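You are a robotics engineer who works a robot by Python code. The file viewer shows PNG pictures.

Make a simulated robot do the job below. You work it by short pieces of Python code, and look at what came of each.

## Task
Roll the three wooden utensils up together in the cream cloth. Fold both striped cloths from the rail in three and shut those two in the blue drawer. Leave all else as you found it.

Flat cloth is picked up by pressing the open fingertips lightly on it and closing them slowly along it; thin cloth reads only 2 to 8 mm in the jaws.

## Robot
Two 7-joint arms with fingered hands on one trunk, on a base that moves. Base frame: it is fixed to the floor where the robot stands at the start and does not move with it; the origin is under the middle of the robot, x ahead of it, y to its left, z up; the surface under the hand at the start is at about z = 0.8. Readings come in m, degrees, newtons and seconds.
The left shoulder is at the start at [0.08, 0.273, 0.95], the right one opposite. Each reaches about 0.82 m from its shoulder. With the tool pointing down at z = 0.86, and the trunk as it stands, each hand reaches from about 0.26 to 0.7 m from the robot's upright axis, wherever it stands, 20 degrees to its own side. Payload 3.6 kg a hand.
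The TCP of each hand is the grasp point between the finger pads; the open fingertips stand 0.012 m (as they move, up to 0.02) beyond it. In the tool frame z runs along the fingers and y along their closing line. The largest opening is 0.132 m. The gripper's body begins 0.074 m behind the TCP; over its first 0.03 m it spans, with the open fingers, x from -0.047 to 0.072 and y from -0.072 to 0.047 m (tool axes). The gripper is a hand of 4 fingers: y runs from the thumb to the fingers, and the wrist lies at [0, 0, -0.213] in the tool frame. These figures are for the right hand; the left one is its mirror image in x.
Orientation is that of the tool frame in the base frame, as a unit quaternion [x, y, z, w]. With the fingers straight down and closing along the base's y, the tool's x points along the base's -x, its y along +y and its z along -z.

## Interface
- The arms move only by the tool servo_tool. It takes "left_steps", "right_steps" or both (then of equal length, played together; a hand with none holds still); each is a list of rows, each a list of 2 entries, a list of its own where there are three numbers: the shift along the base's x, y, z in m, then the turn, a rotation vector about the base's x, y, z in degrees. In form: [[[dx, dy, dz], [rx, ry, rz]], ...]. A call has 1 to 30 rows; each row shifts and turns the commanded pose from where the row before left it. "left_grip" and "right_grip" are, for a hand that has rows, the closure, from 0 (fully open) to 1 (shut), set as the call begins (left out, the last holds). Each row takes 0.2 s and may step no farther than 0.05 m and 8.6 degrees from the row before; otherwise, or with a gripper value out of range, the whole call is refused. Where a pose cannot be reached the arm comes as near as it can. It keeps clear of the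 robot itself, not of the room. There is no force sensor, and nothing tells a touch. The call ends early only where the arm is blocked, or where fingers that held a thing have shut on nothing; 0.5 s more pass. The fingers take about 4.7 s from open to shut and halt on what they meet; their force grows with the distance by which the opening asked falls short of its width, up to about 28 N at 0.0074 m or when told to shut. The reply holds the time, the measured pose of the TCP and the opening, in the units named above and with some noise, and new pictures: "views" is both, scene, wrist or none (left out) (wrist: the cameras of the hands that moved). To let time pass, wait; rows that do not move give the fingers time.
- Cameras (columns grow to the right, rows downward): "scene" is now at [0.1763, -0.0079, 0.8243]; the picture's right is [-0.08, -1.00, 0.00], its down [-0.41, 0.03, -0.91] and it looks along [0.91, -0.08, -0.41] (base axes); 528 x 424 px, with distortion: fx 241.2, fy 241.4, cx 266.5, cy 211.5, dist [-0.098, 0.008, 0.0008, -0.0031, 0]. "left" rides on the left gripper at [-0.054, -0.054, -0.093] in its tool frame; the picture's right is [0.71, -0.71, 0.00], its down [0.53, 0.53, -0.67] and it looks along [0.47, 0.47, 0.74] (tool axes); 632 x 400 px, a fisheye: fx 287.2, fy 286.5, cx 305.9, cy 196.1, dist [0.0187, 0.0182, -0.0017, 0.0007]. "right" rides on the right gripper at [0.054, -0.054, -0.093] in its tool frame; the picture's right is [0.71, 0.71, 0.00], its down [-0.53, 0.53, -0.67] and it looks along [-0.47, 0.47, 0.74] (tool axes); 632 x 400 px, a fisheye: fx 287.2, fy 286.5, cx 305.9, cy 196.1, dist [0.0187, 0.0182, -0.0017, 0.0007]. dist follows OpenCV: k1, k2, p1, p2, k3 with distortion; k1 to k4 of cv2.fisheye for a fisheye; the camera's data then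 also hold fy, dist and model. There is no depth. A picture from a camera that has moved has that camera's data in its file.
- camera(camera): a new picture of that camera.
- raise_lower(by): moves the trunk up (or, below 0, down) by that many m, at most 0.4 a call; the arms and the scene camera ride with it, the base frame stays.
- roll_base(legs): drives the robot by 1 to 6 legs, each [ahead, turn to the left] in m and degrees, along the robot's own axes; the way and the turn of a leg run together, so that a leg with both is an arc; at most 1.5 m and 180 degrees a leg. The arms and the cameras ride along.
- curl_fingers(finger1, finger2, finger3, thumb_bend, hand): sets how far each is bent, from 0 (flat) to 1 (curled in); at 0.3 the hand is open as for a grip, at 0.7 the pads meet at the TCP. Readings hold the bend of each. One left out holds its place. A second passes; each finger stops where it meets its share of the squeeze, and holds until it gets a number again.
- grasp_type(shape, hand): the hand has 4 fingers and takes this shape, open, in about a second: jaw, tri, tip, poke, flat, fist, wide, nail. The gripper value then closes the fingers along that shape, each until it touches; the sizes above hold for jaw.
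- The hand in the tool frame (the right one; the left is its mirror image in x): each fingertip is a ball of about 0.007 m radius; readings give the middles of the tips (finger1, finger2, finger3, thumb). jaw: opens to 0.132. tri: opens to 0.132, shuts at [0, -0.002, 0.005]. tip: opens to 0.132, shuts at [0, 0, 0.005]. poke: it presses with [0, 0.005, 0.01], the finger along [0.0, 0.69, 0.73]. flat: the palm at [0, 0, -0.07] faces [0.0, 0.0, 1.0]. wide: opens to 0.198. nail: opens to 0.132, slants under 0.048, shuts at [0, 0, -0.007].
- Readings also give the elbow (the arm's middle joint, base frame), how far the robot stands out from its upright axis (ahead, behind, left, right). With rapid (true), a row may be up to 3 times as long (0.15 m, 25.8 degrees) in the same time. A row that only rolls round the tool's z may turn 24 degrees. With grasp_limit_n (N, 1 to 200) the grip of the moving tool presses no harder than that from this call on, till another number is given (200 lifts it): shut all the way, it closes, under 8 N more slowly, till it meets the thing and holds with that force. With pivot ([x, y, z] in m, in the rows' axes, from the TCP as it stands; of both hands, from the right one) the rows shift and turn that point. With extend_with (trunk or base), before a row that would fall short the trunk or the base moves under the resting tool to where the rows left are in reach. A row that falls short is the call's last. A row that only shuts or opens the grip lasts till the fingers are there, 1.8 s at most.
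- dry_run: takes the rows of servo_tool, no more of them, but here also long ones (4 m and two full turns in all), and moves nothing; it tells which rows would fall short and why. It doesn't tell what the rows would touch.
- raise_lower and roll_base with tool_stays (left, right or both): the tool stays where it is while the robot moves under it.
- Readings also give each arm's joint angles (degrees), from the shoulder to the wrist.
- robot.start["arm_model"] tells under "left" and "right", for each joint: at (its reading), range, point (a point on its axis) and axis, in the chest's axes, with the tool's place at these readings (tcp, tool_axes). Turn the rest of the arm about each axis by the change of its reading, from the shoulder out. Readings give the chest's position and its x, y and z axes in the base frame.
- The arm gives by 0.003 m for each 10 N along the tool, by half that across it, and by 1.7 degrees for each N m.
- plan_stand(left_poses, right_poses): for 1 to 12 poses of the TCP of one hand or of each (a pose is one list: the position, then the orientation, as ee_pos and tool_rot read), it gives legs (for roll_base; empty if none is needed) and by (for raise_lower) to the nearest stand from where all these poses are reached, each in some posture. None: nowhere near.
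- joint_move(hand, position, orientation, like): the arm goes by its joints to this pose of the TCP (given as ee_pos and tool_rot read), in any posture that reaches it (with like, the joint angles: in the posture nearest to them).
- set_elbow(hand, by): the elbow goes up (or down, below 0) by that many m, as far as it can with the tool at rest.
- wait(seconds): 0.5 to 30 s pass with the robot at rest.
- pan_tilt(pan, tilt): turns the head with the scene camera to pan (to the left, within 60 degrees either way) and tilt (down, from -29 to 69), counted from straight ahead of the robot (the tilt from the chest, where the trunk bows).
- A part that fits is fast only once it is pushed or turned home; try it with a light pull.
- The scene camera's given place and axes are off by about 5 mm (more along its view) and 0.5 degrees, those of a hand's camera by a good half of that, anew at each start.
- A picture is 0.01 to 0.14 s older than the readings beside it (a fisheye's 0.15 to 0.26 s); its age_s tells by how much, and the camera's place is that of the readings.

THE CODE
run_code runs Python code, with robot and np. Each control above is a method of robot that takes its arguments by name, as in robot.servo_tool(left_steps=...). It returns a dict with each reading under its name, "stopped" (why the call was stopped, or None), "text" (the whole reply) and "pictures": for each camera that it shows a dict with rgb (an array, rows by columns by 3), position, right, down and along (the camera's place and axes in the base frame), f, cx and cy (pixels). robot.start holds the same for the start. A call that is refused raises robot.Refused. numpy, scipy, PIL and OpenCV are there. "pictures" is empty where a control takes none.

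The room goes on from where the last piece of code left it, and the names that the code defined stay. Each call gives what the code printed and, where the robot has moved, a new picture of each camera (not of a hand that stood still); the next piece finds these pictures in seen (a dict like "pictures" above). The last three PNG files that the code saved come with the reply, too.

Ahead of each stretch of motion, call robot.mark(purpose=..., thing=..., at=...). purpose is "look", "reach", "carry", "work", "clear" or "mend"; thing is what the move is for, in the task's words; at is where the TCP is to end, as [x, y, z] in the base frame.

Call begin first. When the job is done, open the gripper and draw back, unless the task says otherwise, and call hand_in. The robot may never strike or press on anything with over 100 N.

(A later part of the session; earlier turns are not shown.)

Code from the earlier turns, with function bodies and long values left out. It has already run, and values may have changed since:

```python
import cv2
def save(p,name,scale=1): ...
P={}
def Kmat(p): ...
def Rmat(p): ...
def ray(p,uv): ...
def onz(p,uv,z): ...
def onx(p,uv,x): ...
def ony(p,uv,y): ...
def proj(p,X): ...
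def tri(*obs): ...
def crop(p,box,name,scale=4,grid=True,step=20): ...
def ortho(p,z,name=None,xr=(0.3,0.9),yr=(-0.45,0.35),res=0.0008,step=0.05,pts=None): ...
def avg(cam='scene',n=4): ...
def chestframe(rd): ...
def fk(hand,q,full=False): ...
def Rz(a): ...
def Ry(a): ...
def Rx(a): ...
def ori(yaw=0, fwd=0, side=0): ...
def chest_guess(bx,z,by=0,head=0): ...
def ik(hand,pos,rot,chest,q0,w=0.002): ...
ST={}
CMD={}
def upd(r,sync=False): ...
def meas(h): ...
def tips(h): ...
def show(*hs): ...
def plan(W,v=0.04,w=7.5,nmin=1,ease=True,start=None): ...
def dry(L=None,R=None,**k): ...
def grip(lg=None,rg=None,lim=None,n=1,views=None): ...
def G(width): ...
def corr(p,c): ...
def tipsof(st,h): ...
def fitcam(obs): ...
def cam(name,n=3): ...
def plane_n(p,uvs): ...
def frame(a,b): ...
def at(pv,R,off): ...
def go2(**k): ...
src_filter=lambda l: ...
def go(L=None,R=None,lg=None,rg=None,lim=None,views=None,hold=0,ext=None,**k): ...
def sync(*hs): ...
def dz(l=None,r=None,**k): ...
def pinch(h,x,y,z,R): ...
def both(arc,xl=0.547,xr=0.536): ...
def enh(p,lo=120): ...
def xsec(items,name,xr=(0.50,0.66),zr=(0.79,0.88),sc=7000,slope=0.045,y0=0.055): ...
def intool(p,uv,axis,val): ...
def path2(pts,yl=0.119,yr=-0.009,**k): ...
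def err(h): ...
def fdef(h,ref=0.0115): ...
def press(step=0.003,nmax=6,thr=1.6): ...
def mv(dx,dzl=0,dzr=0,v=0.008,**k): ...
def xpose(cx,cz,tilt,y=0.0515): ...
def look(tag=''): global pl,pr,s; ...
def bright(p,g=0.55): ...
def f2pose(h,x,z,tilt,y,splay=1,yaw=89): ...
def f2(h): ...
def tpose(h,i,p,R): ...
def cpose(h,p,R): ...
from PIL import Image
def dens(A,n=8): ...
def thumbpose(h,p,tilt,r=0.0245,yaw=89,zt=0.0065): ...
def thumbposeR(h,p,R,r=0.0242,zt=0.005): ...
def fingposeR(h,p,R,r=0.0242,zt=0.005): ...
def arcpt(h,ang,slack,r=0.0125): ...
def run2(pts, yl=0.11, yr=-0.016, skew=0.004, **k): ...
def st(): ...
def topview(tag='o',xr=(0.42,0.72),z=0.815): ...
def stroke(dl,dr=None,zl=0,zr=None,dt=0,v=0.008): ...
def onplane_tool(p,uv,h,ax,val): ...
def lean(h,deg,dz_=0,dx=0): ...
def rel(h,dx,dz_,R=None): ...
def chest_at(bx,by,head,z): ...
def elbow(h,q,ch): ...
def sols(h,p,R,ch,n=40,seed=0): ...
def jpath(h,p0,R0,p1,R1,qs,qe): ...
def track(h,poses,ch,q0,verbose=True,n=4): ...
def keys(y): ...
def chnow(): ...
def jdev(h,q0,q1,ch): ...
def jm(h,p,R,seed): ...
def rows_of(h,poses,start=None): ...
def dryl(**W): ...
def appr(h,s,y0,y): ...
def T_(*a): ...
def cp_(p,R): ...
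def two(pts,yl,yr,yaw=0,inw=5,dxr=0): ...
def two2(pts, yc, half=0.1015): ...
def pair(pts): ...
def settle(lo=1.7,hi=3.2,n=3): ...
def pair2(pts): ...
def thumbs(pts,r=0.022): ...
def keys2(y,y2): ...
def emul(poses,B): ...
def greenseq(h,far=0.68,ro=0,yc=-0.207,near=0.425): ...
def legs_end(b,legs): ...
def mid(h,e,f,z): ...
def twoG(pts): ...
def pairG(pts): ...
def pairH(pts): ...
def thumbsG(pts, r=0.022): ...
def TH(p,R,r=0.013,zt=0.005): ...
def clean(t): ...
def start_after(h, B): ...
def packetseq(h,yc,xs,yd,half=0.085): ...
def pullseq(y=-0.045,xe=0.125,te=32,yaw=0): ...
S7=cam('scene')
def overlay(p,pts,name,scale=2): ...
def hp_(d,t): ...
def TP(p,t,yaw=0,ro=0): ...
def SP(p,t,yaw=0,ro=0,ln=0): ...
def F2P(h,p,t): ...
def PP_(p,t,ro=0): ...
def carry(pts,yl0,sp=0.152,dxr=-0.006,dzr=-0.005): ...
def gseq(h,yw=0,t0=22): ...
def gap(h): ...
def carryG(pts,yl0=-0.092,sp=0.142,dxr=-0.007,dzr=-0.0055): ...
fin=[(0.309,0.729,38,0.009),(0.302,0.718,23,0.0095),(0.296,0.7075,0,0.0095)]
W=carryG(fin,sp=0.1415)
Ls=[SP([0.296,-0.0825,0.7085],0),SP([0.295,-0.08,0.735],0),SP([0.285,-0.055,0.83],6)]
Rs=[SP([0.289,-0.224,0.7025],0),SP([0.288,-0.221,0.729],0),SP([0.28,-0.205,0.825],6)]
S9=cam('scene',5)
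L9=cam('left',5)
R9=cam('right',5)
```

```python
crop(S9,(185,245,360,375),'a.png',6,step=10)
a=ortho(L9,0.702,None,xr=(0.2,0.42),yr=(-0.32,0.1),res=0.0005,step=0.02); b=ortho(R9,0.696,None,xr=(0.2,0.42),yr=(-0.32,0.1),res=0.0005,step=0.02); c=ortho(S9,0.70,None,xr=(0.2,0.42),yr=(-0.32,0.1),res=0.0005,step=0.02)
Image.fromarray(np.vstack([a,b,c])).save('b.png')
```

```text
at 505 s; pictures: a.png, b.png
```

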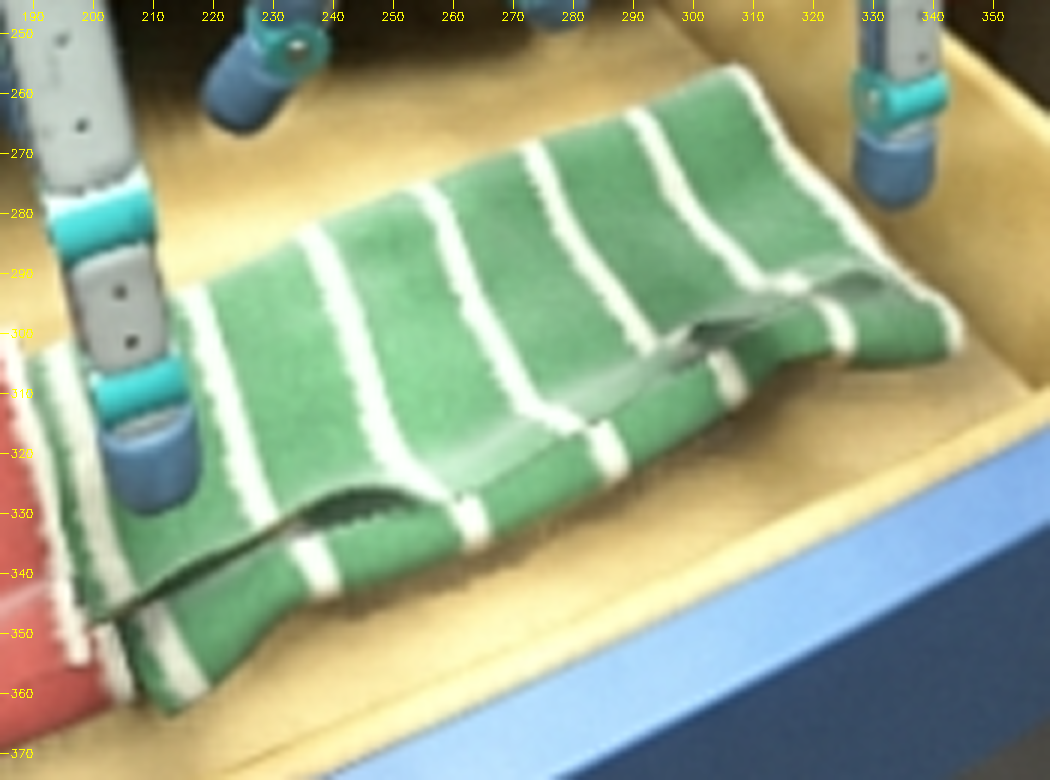

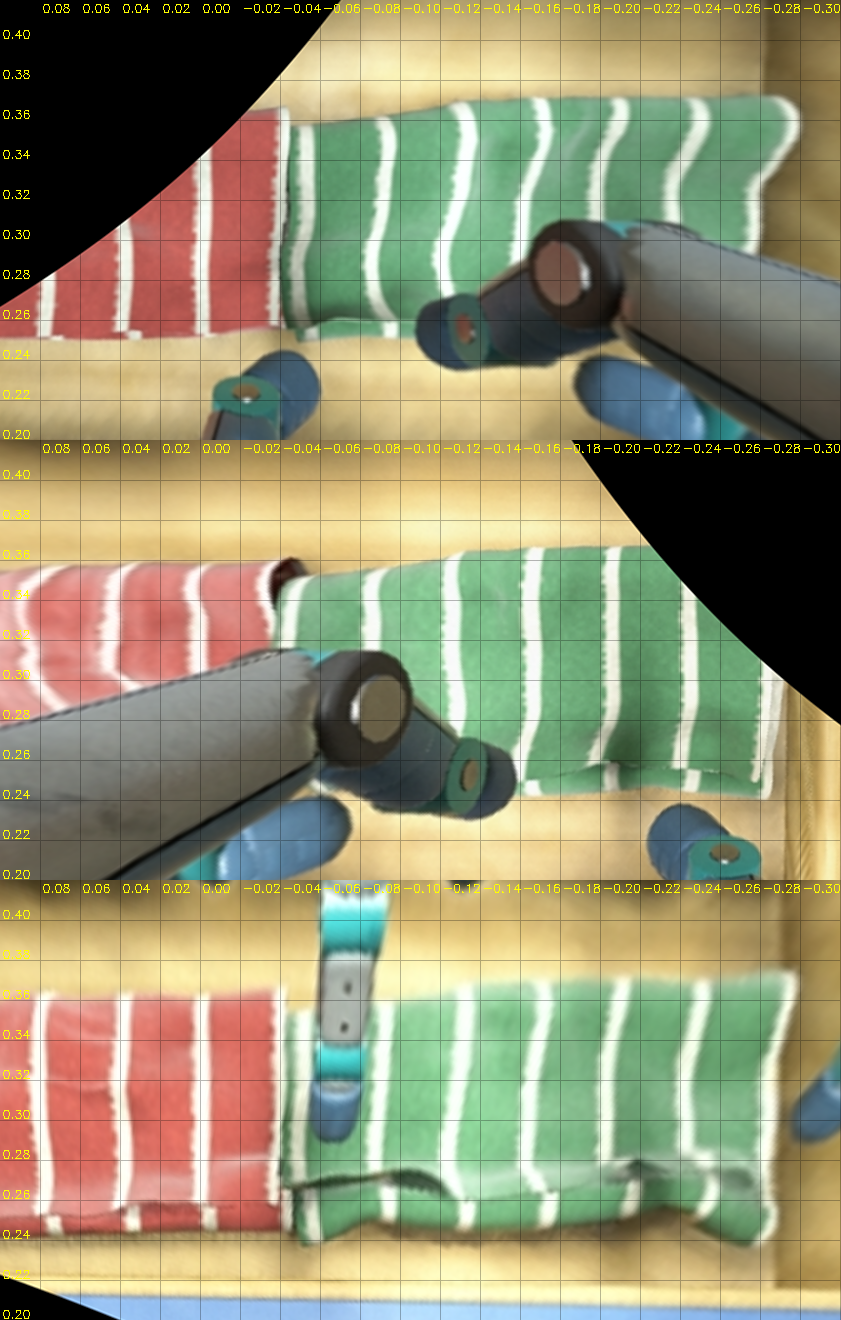

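```python
print('panel corner',T_((S9,(415,298)),(R9,(541.5,161))), onz(R9,(541.5,161),0.7625), onz(R9,(440,221),0.7625), onz(R9,(300,295),0.7625))
print('table edge',onz(R9,[(124,0),(87,100),(60,200)],0.7955).round(4).tolist())
def TT(p,t,yaw=0):
    R=Rz(yaw)*ori(89,t); return (np.array(p,float)-R.apply([0,-0.0114,0.0057]),R)
yp=-0.215
app=[TT([0.20,-0.21,0.825],16),TT([0.135,yp,0.80],28),TT([0.122,yp,0.76],38),TT([0.128,yp,0.728],46)]
push=[TT([0.145,yp,0.726],48),TT([0.28,yp,0.722],62),TT([0.385,yp,0.72],68)]
back=[TT([0.30,yp,0.75],55),TT([0.24,yp-0.01,0.86],30)]
Lr=[([0.275,0.0,0.86],ori(89,8)),([0.265,0.06,0.88],ori(89,12)),([0.258,0.10,0.895],ori(89,15)),([0.255,0.12,0.90],ori(89,16))]
print(clean(dryl(left=Lr+[Lr[-1]]*5,right=app+push+back)))
track('right',app+push+back,chnow(),ST['right_joint angles'])
```

```text
panel corner (array([ 0.1529, -0.3136,  0.7725]), array([0.0023, 0.0023])) [ 0.1443 -0.315   0.7625] [ 0.1526 -0.2195  0.7625] [ 0.1575 -0.0597  0.7625]
table edge [[0.4035, -0.2008, 0.7955], [0.3997, -0.1354, 0.7955], [0.4002, -0.0228, 0.7955]]
right hand would fall short: row 2, 3 (row 2: joint 4 at its end (1 is at the shoulder); short by 0.03 m and 5.0 degrees; another posture of the arm reaches the last pose)
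   r [ 0.187 -0.21   0.827] [ 66.  51. -79. 134.  54. -83. -95.] 0.0 0.0 [ 0.06 -0.49  1.07]
   r [ 0.122 -0.215  0.8  ] [  -9.    4.  -29.  143.   -7. -105. -171.] 0.013 1.8 [-0.19 -0.25  0.81]
   r [ 0.11  -0.215  0.757] [ -26.   12.  -31.  142.   -9.  -75. -170.] 0.0 0.0 [-0.29 -0.26  0.84]
   r [ 0.116 -0.215  0.724] [ -31.   14.  -31.  134.  -11.  -54. -167.] 0.0 0.0 [-0.32 -0.26  0.86]
   r [ 0.133 -0.215  0.721] [ -29.   13.  -31.  131.  -12.  -51. -167.] 0.0 0.0 [-0.31 -0.26  0.85]
   r [ 0.27  -0.215  0.715] [ -11.    5.  -26.  109.  -14.  -35. -164.] 0.0 0.0 [-0.2  -0.26  0.81]
   r [ 0.375 -0.215  0.712] [   5.   -1.  -20.   88.  -16.  -24. -161.] 0.0 0.0 [-0.11 -0.25  0.81]
   r [ 0.289 -0.215  0.744] [  -4.    5.  -25.  114.   -9.  -53. -166.] 0.0 0.0 [-0.17 -0.27  0.81]
   r [ 0.227 -0.225  0.859] [  19.   14.  -25.  135.   12. -114. -154.] 0.0 0.0 [-0.05 -0.34  0.84]
at 505 s; pictures: scene
```

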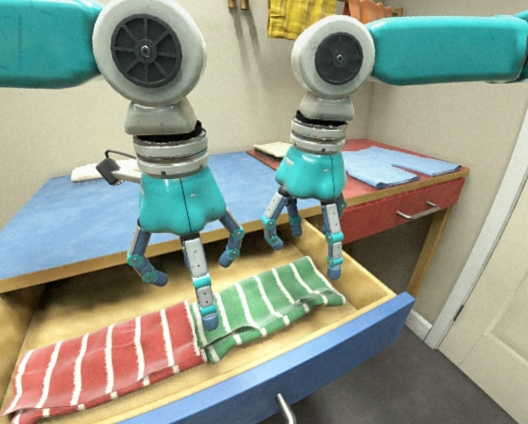

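```python
for yp,yw in ((-0.2,0),(-0.18,0),(-0.215,0),(-0.2,12)):
    app=[TT([0.21,yp,0.805],4,yw),TT([0.135,yp,0.79],4,yw),TT([0.114,yp,0.755],14,yw),TT([0.122,yp,0.724],36,yw)]
    push=[TT([0.145,yp,0.722],42,yw),TT([0.28,yp,0.72],58,yw),TT([0.385,yp,0.72],66,yw)]
    back=[TT([0.31,yp,0.75],52),TT([0.26,yp-0.01,0.85],22)]
    print(yp,yw,clean(dryl(left=Lr+[Lr[-1]]*5,right=app+push+back)))
yp,yw=-0.2,0
app=[TT([0.21,yp,0.805],4,yw),TT([0.135,yp,0.79],4,yw),TT([0.114,yp,0.755],14,yw),TT([0.122,yp,0.724],36,yw)]
push=[TT([0.145,yp,0.722],42,yw),TT([0.28,yp,0.72],58,yw),TT([0.385,yp,0.72],66,yw)]
q=track('right',app+push+back,chnow(),ST['right_joint angles'])
```

```text
-0.2 0 every row is in reach
-0.18 0 every row is in reach
-0.215 0 every row is in reach
-0.2 12 every row is in reach
   r [ 0.198 -0.2    0.81 ] [  69.   46.  -80.  122.   68.  -81. -103.] 0.0 0.0 [ 0.09 -0.47  1.07]
   r [ 0.123 -0.2    0.795] [ 64.  49. -84. 135.  60. -83. -92.] 0.0 0.0 [ 0.06 -0.48  1.05]
   r [ 0.102 -0.2    0.758] [ 56.  48. -91. 140.  36. -85. -86.] 0.0 0.0 [ 0.04 -0.48  1.01]
   r [ 0.109 -0.2    0.722] [  45.   46. -103.  137.   -6.  -86.  -80.] 0.0 0.0 [-0.   -0.48  0.96]
   r [ 0.133 -0.2    0.719] [  44.   45. -103.  134.  -12.  -85.  -79.] 0.0 0.0 [-0.   -0.48  0.96]
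   r [ 0.269 -0.2    0.713] [ 49.  39. -98. 112. -21. -71. -73.] 0.0 0.0 [ 0.03 -0.45  0.96]
   r [ 0.375 -0.2    0.712] [ 53.  31. -95.  90. -25. -59. -68.] 0.0 0.0 [ 0.07 -0.41  0.95]
   r [ 0.298 -0.2    0.745] [ 57.  40. -96. 114.  -4. -69. -78.] 0.0 0.0 [ 0.06 -0.45  1.  ]
   r [ 0.247 -0.21   0.851] [ 78.  51. -86. 127.  55. -74. -95.] 0.0 0.0 [ 0.08 -0.48  1.12]
at 505 s; pictures: scene
```

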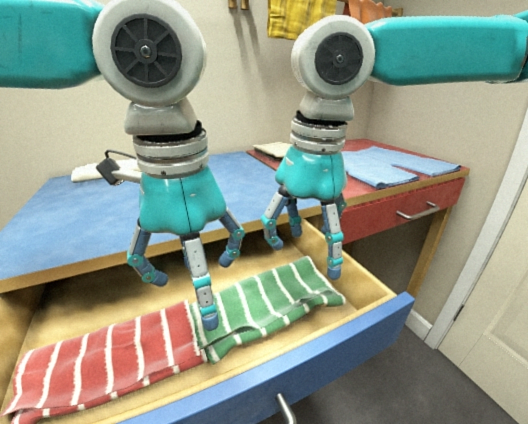

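```python
yp,yw=-0.205,0
app=[TT([0.21,yp,0.805],4,yw),TT([0.135,yp,0.792],4,yw),TT([0.114,yp,0.755],14,yw),TT([0.124,yp,0.724],36,yw)]
push=[TT([0.146,yp,0.722],43,yw),TT([0.28,yp,0.72],58,yw),TT([0.372,yp,0.72],66,yw)]
print(clean(dryl(left=Lr+[Lr[-1]]*3,right=app+push)))
robot.mark(purpose='reach',thing='front of the blue drawer',at=[0.112,-0.205,0.722])
go(L=Lr,R=app,v=0.025,w=7)
show('right')
robot.mark(purpose='work',thing='blue drawer',at=[0.378,-0.205,0.712])
go(R=push,v=[0.008,0.018,0.016],w=5)
show('right')
S11=cam('scene'); R11=cam('right')
Image.fromarray(S11['rgb']).resize((1056,848),Image.BICUBIC).save('s.png')
```

```text
every row is in reach
right pos [ 0.1117 -0.2056  0.7226] err mm [ 0.3 -0.8  0.7] deg [-0.   0.1  0.1] w 0.0294 fingers bend [0.48, 0.3, 0.52, 0.67] 
   q [46.5, 47.5, -103.5, 138.8, -5.1, -86.3, -79.1] elbow [0.0, -0.486, 0.966] 
   tips(tool) [[0.0429, 0.0004, 0.005], [-0.0001, 0.0721, 0.0052], [-0.0367, 0.0001, 0.006], [0.0004, -0.0114, 0.0057]]
t 507.7 stopped None chest [-0.1022, 0.024, 1.1194] base [-0.1096, 0.0265, -14.7]
right pos [ 0.3567 -0.2066  0.709 ] err mm [-5.5 -1.8 -2.9] deg [-0.1  0.4 -0.3] w 0.0322 fingers bend [0.46, 0.3, 0.52, 0.66] 
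   q [51.9, 33.7, -95.3, 95.0, -24.9, -62.1, -68.5] elbow [0.0571, -0.427, 0.952] 
   tips(tool) [[0.046, 0.0003, 0.0049], [-0.0001, 0.0721, 0.0052], [-0.0367, 0.0001, 0.006], [-0.0012, -0.0112, 0.0044]]
t 511.8 stopped None chest [-0.1027, 0.0238, 1.1196] base [-0.1096, 0.0265, -14.7]
at 512 s; pictures: scene, right, left, s.png
```

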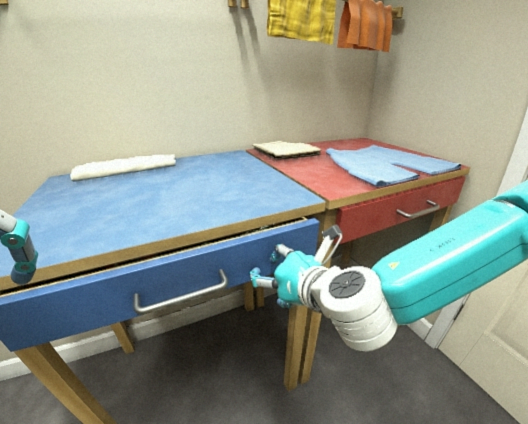

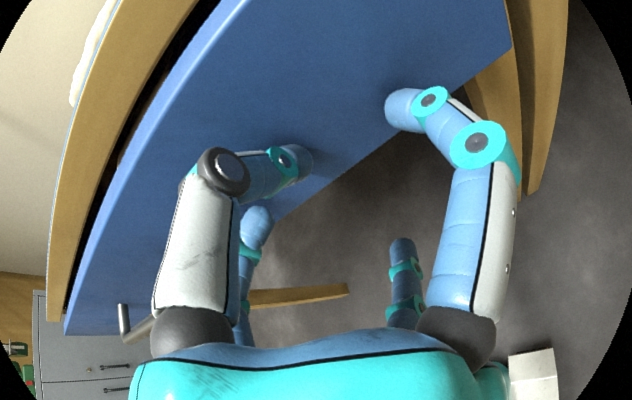

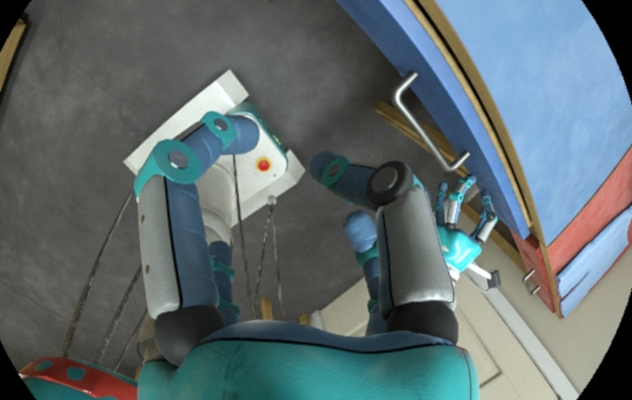

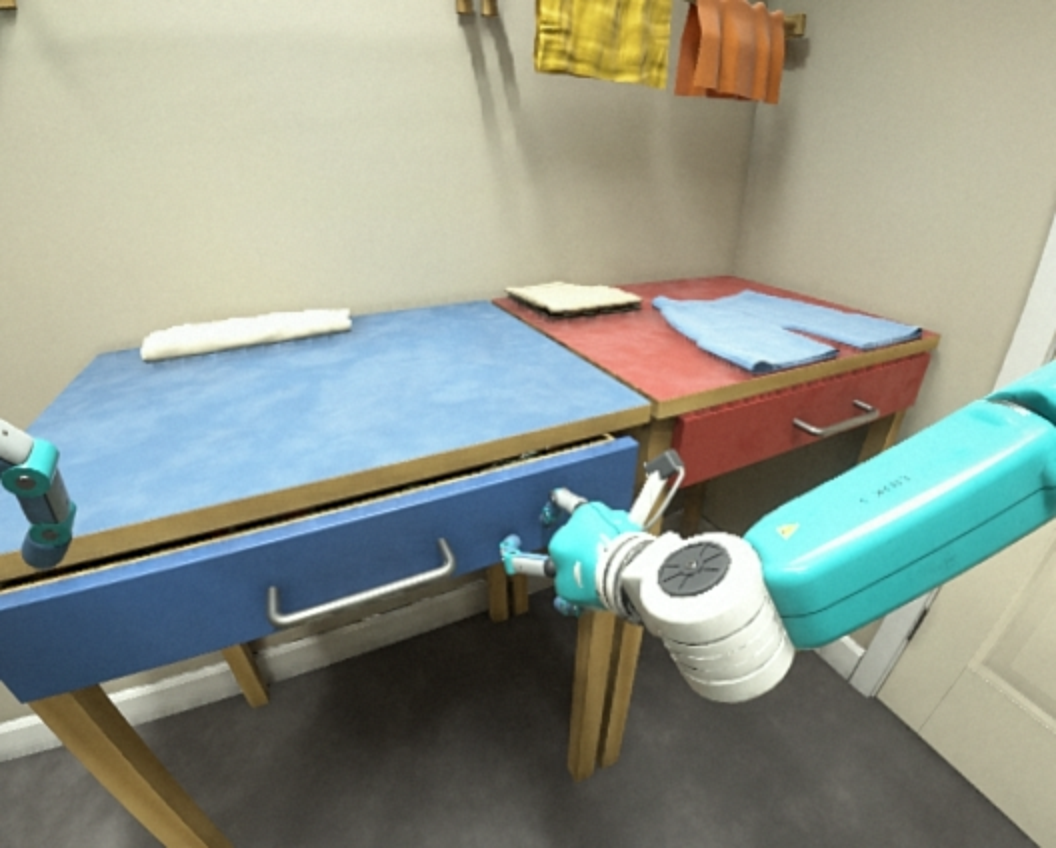

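```python
xs=0.391
go(R=[TT([xs,yp,0.719],67)],v=0.006)
def ex(): return (meas('right')[0][0]-CMD['right'][0][0])*1000
print(meas('right')[0],ex(),tips('right')[3])
for i in range(5):
    if ex()<-8.0: break
    xs+=0.004; go(R=[TT([xs,yp,0.719],67)],v=0.004,ease=False); print(meas('right')[0],ex(),tips('right')[3])
show('right')
S11=cam('scene'); R11=cam('right'); L11=cam('left')
Image.fromarray(S11['rgb']).resize((1056,848),Image.BICUBIC).save('s.png')
crop(L11,(330,0,632,340),'a.png',3,step=20)
```

```text
[ 0.3759 -0.2069  0.7088] -5.399465887318322 [ 0.3844 -0.2059  0.7174]
[ 0.3771 -0.2065  0.7107] -8.199465887318347 [ 0.3842 -0.2063  0.7158]
right pos [ 0.3771 -0.2065  0.7107] err mm [-8.2 -1.7 -0. ] deg [-0.2  0.1 -0.3] w 0.0328 fingers bend [0.46, 0.3, 0.52, 0.67] 
   q [52.6, 31.9, -94.3, 90.4, -25.5, -59.5, -67.6] elbow [0.0641, -0.418, 0.952] 
   tips(tool) [[0.0471, -0.0003, 0.0052], [-0.0001, 0.0721, 0.0052], [-0.0367, 0.0001, 0.006], [-0.0003, -0.0075, 0.0045]]
t 514.2 stopped None chest [-0.1037, 0.0238, 1.1196] base [-0.1096, 0.0265, -14.7]
at 514 s; pictures: scene, right, s.png, a.png
```

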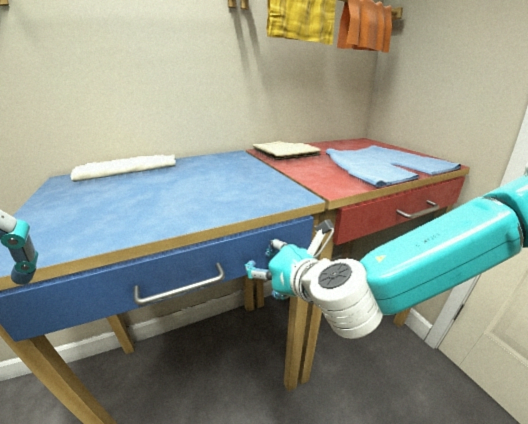

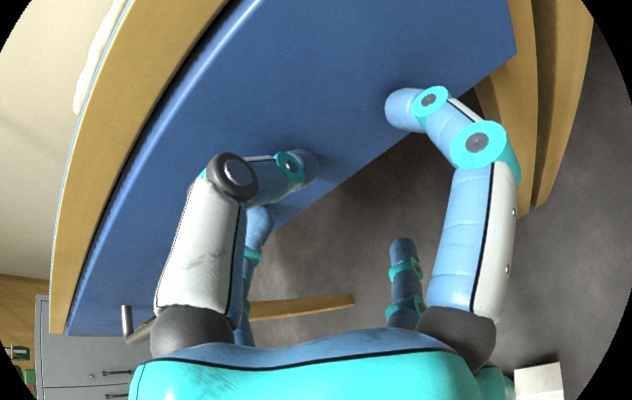

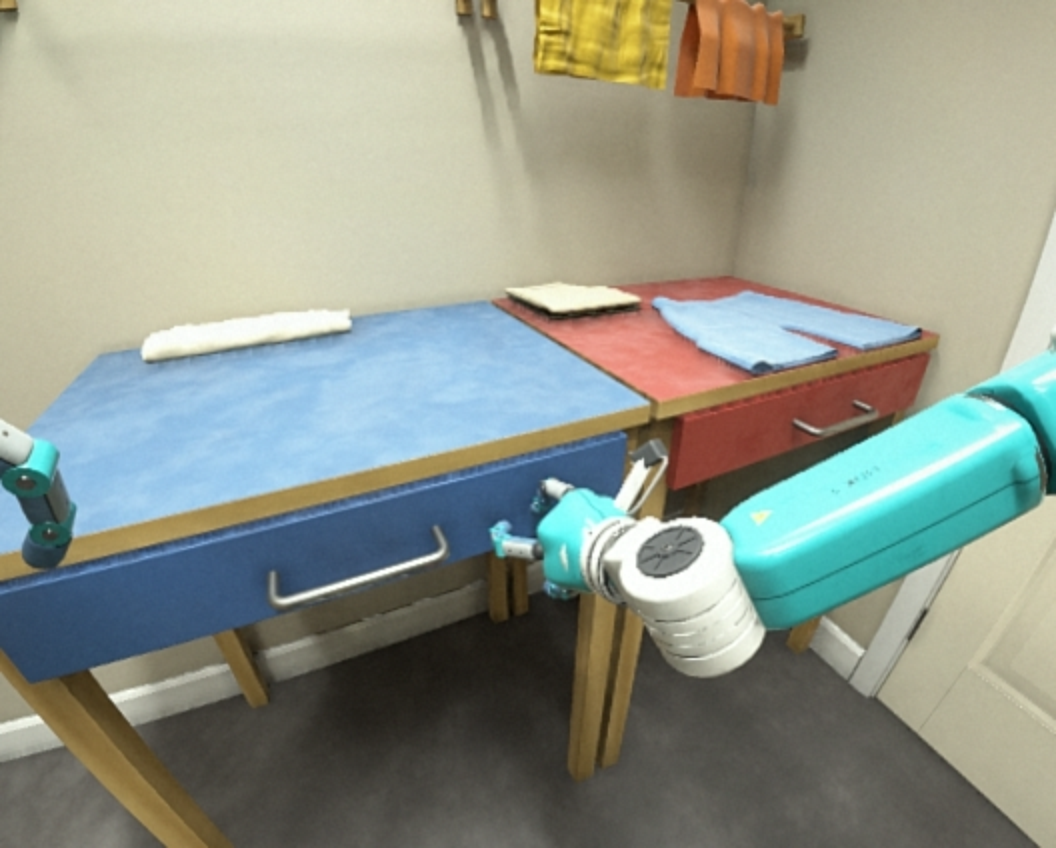

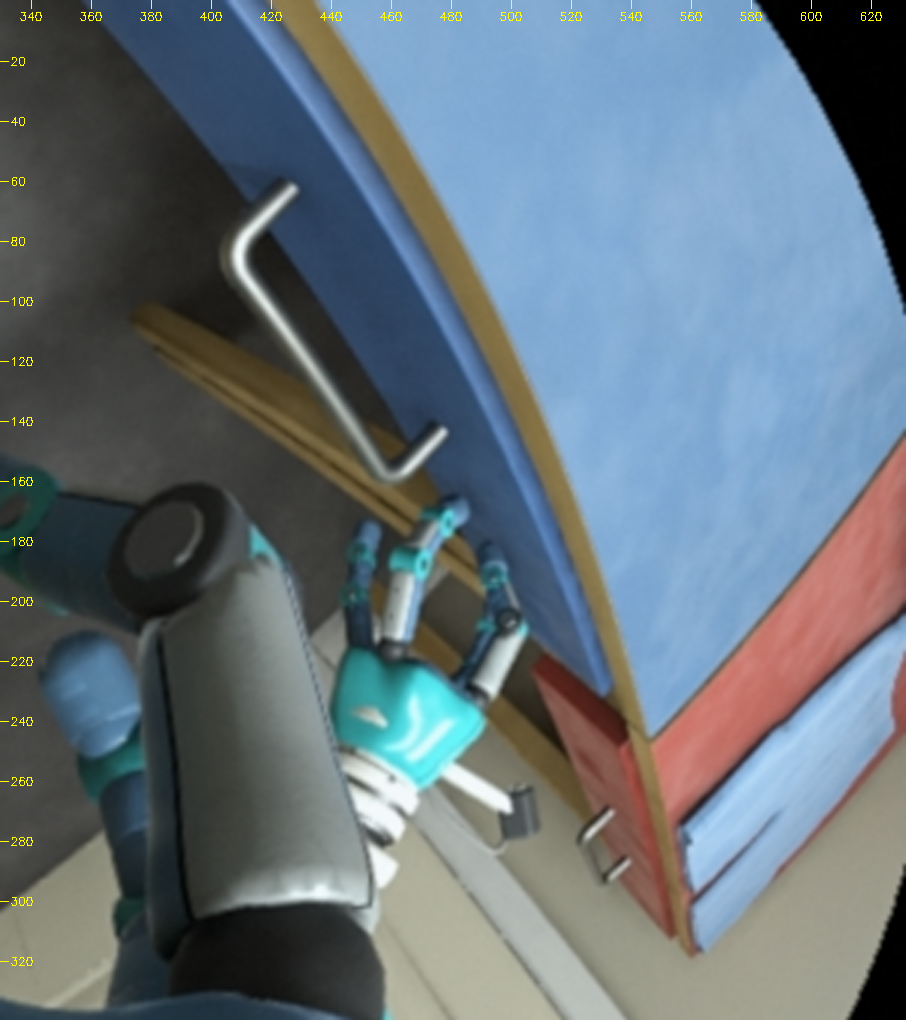

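```python
def elev(p,x,name=None,yr=(-0.4,0.3),zr=(0.64,0.82),res=0.0007):
    ys=np.arange(yr[1],yr[0],-res); zs=np.arange(zr[1],zr[0],-res); Z,Y=np.meshgrid(zs,ys,indexing='ij')
    X=x+0.023*(Y+0.04)
    uv=np.nan_to_num(proj(p,np.c_[X.ravel(),Y.ravel(),Z.ravel()]).reshape(Z.shape+(2,)),nan=-10).astype(np.float32)
    c=cv2.remap(np.ascontiguousarray(p['rgb']),uv[...,0],uv[...,1],cv2.INTER_CUBIC)
    for z in np.arange(0.66,0.82,0.02):
        v=int((zr[1]-z)/res); cv2.line(c,(0,v),(14,v),(255,255,0),1); cv2.putText(c,'%.2f'%z,(16,v+4),0,.35,(255,255,0),1)
    return c
S11=cam('scene',6)
ims=[elev(P['drawer0'],0.408),elev(S7,0.408),elev(S11,0.408)]
Image.fromarray(np.vstack(ims)).save('a.png')
for nm,im in zip(('S6','S7','S11'),ims):
    for col in (250,330):
        g=im[:,col-6:col+6].astype(float).mean(1); b=g[:,2]-g[:,0]; lum=g.mean(1)
        d=np.diff(b); zs=0.82-0.0007*(np.arange(len(d))+.5)
        top=zs[np.argmin(d[:60])]; pt=zs[40+np.argmax(d[40:100])]; bot=zs[150+np.argmin(d[150:])]
        print(nm,col,'table top',round(top,4),'panel starts',round(pt,4),'panel bottom',round(bot,4),'diff',round(top-bot,4))
```

```text
S6 250 table top 0.7986 panel starts 0.7769 panel bottom 0.6719 diff 0.1267
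S6 330 table top 0.8 panel starts 0.7776 panel bottom 0.6712 diff 0.1288
S7 250 table top 0.7986 panel starts 0.7762 panel bottom 0.6691 diff 0.1295
S7 330 table top 0.8 panel starts 0.7776 panel bottom 0.6712 diff 0.1288
S11 250 table top 0.7986 panel starts 0.7748 panel bottom 0.6684 diff 0.1302
S11 330 table top 0.7979 panel starts 0.7762 panel bottom 0.6678 diff 0.1302
at 514 s; pictures: a.png
```

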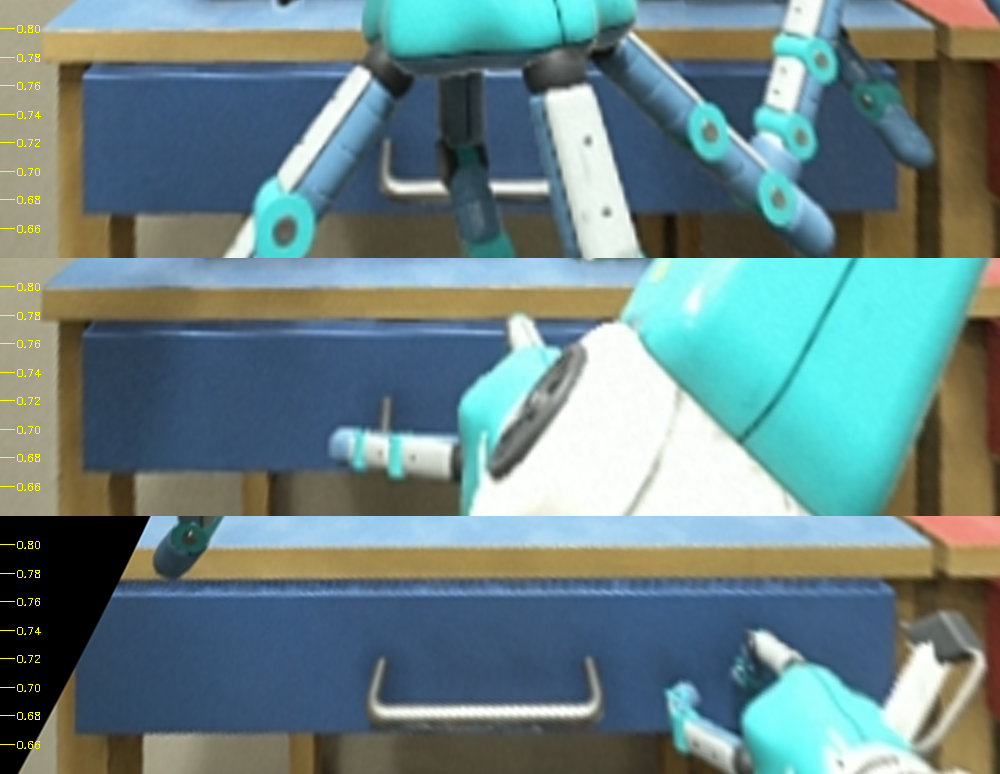

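```python
robot.mark(purpose='clear',thing='blue drawer',at=[0.25,-0.25,0.86])
back=[TT([0.345,yp,0.728],62),TT([0.29,yp-0.02,0.785],42),TT([0.26,yp-0.045,0.86],20)]
Lb=[CMD['left'],(CMD['left'][0]+[-0.003,0.02,0],CMD['left'][1]),(CMD['left'][0]+[-0.005,0.05,0],CMD['left'][1])]
print(clean(dryl(left=Lb,right=back)))
go(L=Lb,R=back,lg=0,rg=0,v=0.02,w=6)
show()
S12=cam('scene',6)
Image.fromarray(S12['rgb']).resize((1056,848),Image.BICUBIC).save('s.png')
crop(S12,(60,135,200,195),'a.png',8,step=20)
```

```text
left hand would fall short: row 2, 3 (row 2: joint 4, 6 at its end (1 is at the shoulder); short by 0.004 m and 0.0 degrees; the last pose is in reach with the trunk moved by -0.05 m)
NOTE ['left hand out of reach, approached as far as the arm can: row 8 (row 8: joint 4, 6 at its end (1 is at the shoulder); short by 0.005 m and 0.0 degrees)']
STOPPED None
Traceback (most recent call last):
  File "code238", line 5, in <module>
    go(L=Lb,R=back,lg=0,rg=0,v=0.02,w=6)
    ~~^^^^^^^^^^^^^^^^^^^^^^^^^^^^^^^^^^
  File "code28", line 24, in go
    raise RuntimeError('move ended early')
RuntimeError: move ended early
at 516 s; pictures: scene, right, left
```

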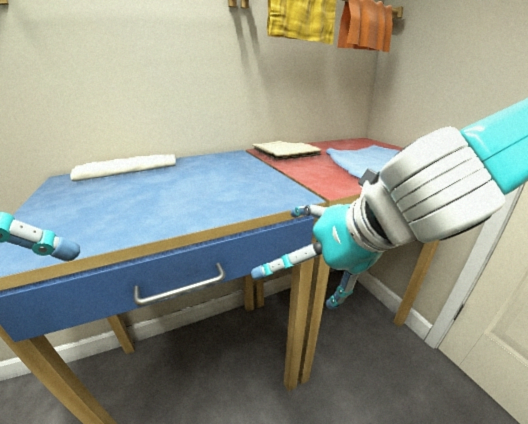

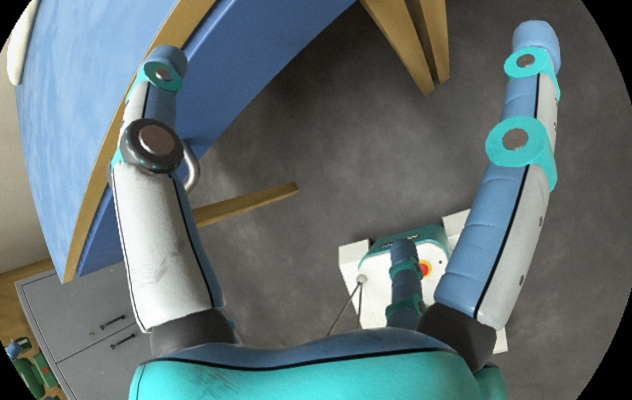

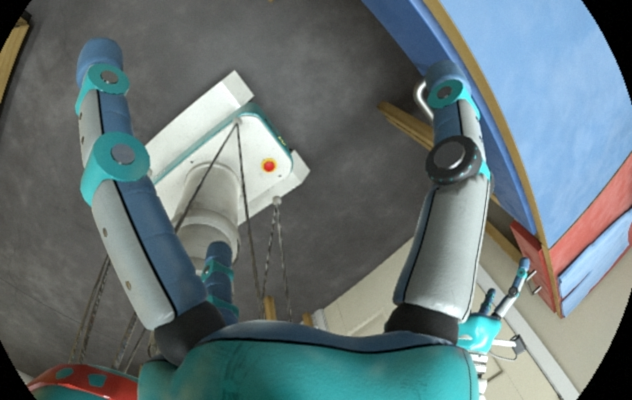

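```python
show(); print(tips('left'),tips('right'))
S12=cam('scene',8)
Image.fromarray(S12['rgb']).resize((1056,848),Image.BICUBIC).save('s.png')
crop(S12,(60,135,200,195),'a.png',8,step=20)
Image.fromarray(np.vstack([elev(S7,0.408),elev(S12,0.408)])).save('b.png')
```

```text
left pos [0.2536 0.1367 0.8991] err mm [0. 0. 0.] deg [0. 0. 0.] w 0.1316 tip bend [0.06, 0.3, 0.06, 0.3] 
   q [52.8, 47.9, -48.5, 143.7, 63.8, -114.8, -75.1] elbow [0.2721, 0.401, 1.013] 
   tips(tool) [[-0.096, 0.0006, -0.0104], [-0.0001, 0.0727, 0.0053], [0.0965, 0.0001, -0.0104], [-0.0006, -0.0725, 0.0046]]
right pos [ 0.275  -0.2268  0.7865] err mm [0. 0. 0.] deg [0. 0. 0.] w 0.1316 tip bend [0.05, 0.3, 0.05, 0.29] 
   q [66.4, 50.1, -93.7, 125.3, 17.7, -69.0, -84.4] elbow [0.0619, -0.486, 1.0569] 
   tips(tool) [[0.0964, -0.0002, -0.0098], [0.0004, 0.0733, 0.0055], [-0.0971, -0.0001, -0.0101], [-0.0001, -0.0736, 0.0044]]
t 516.5 stopped None chest [-0.1017, 0.0241, 1.1196] base [-0.1096, 0.0265, -14.7]
[[0.2523 0.2327 0.9091]
 [0.185  0.1383 0.8745]
 [0.2487 0.0403 0.909 ]
 [0.3247 0.1358 0.9141]] [[ 0.2679 -0.3232  0.7932]
 [ 0.2229 -0.2263  0.7347]
 [ 0.2693 -0.1297  0.7951]
 [ 0.3338 -0.2276  0.831 ]]
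at 516 s; pictures: s.png, a.png, b.png
```

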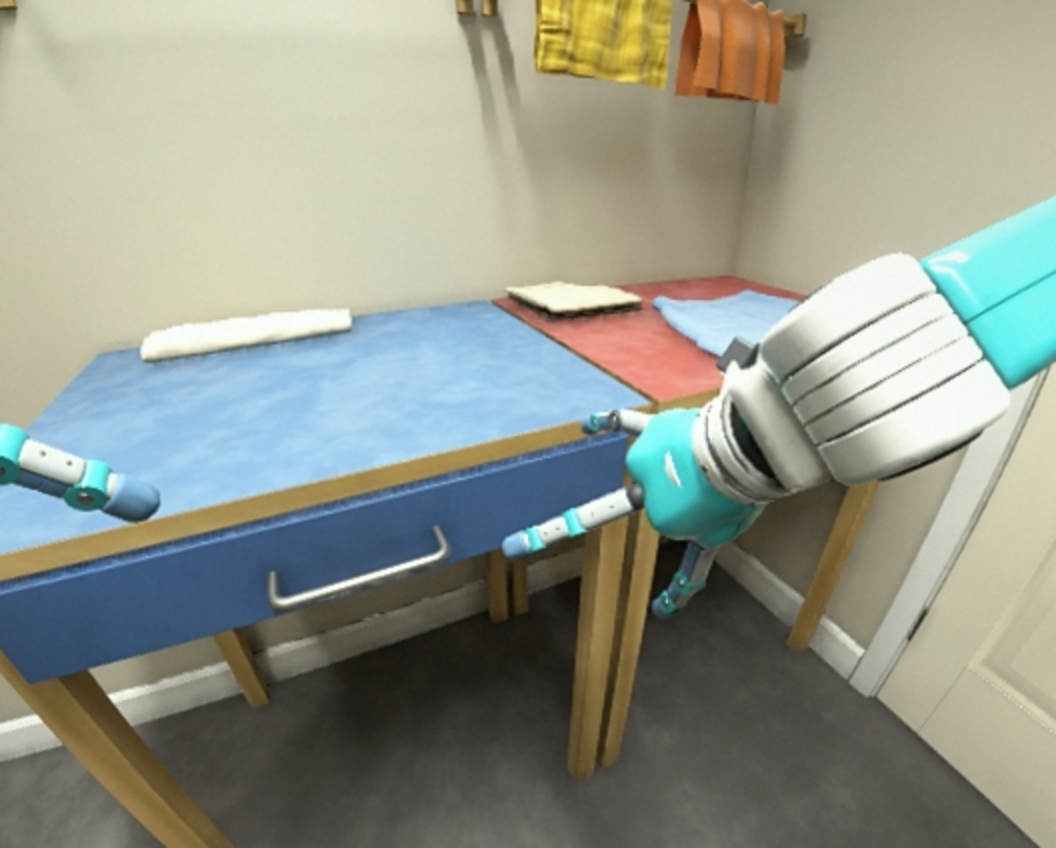

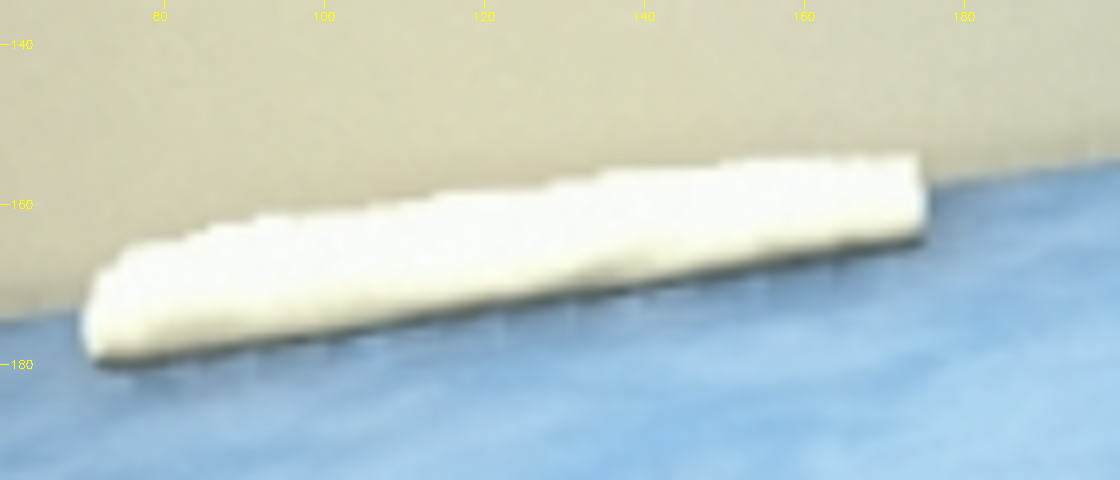

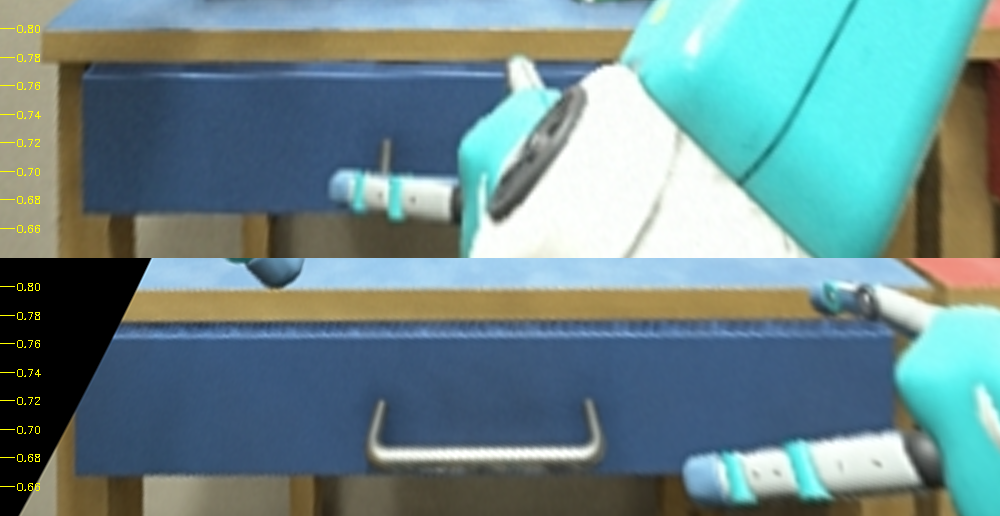

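Request:
hand_in()

```text
Handed in.
```

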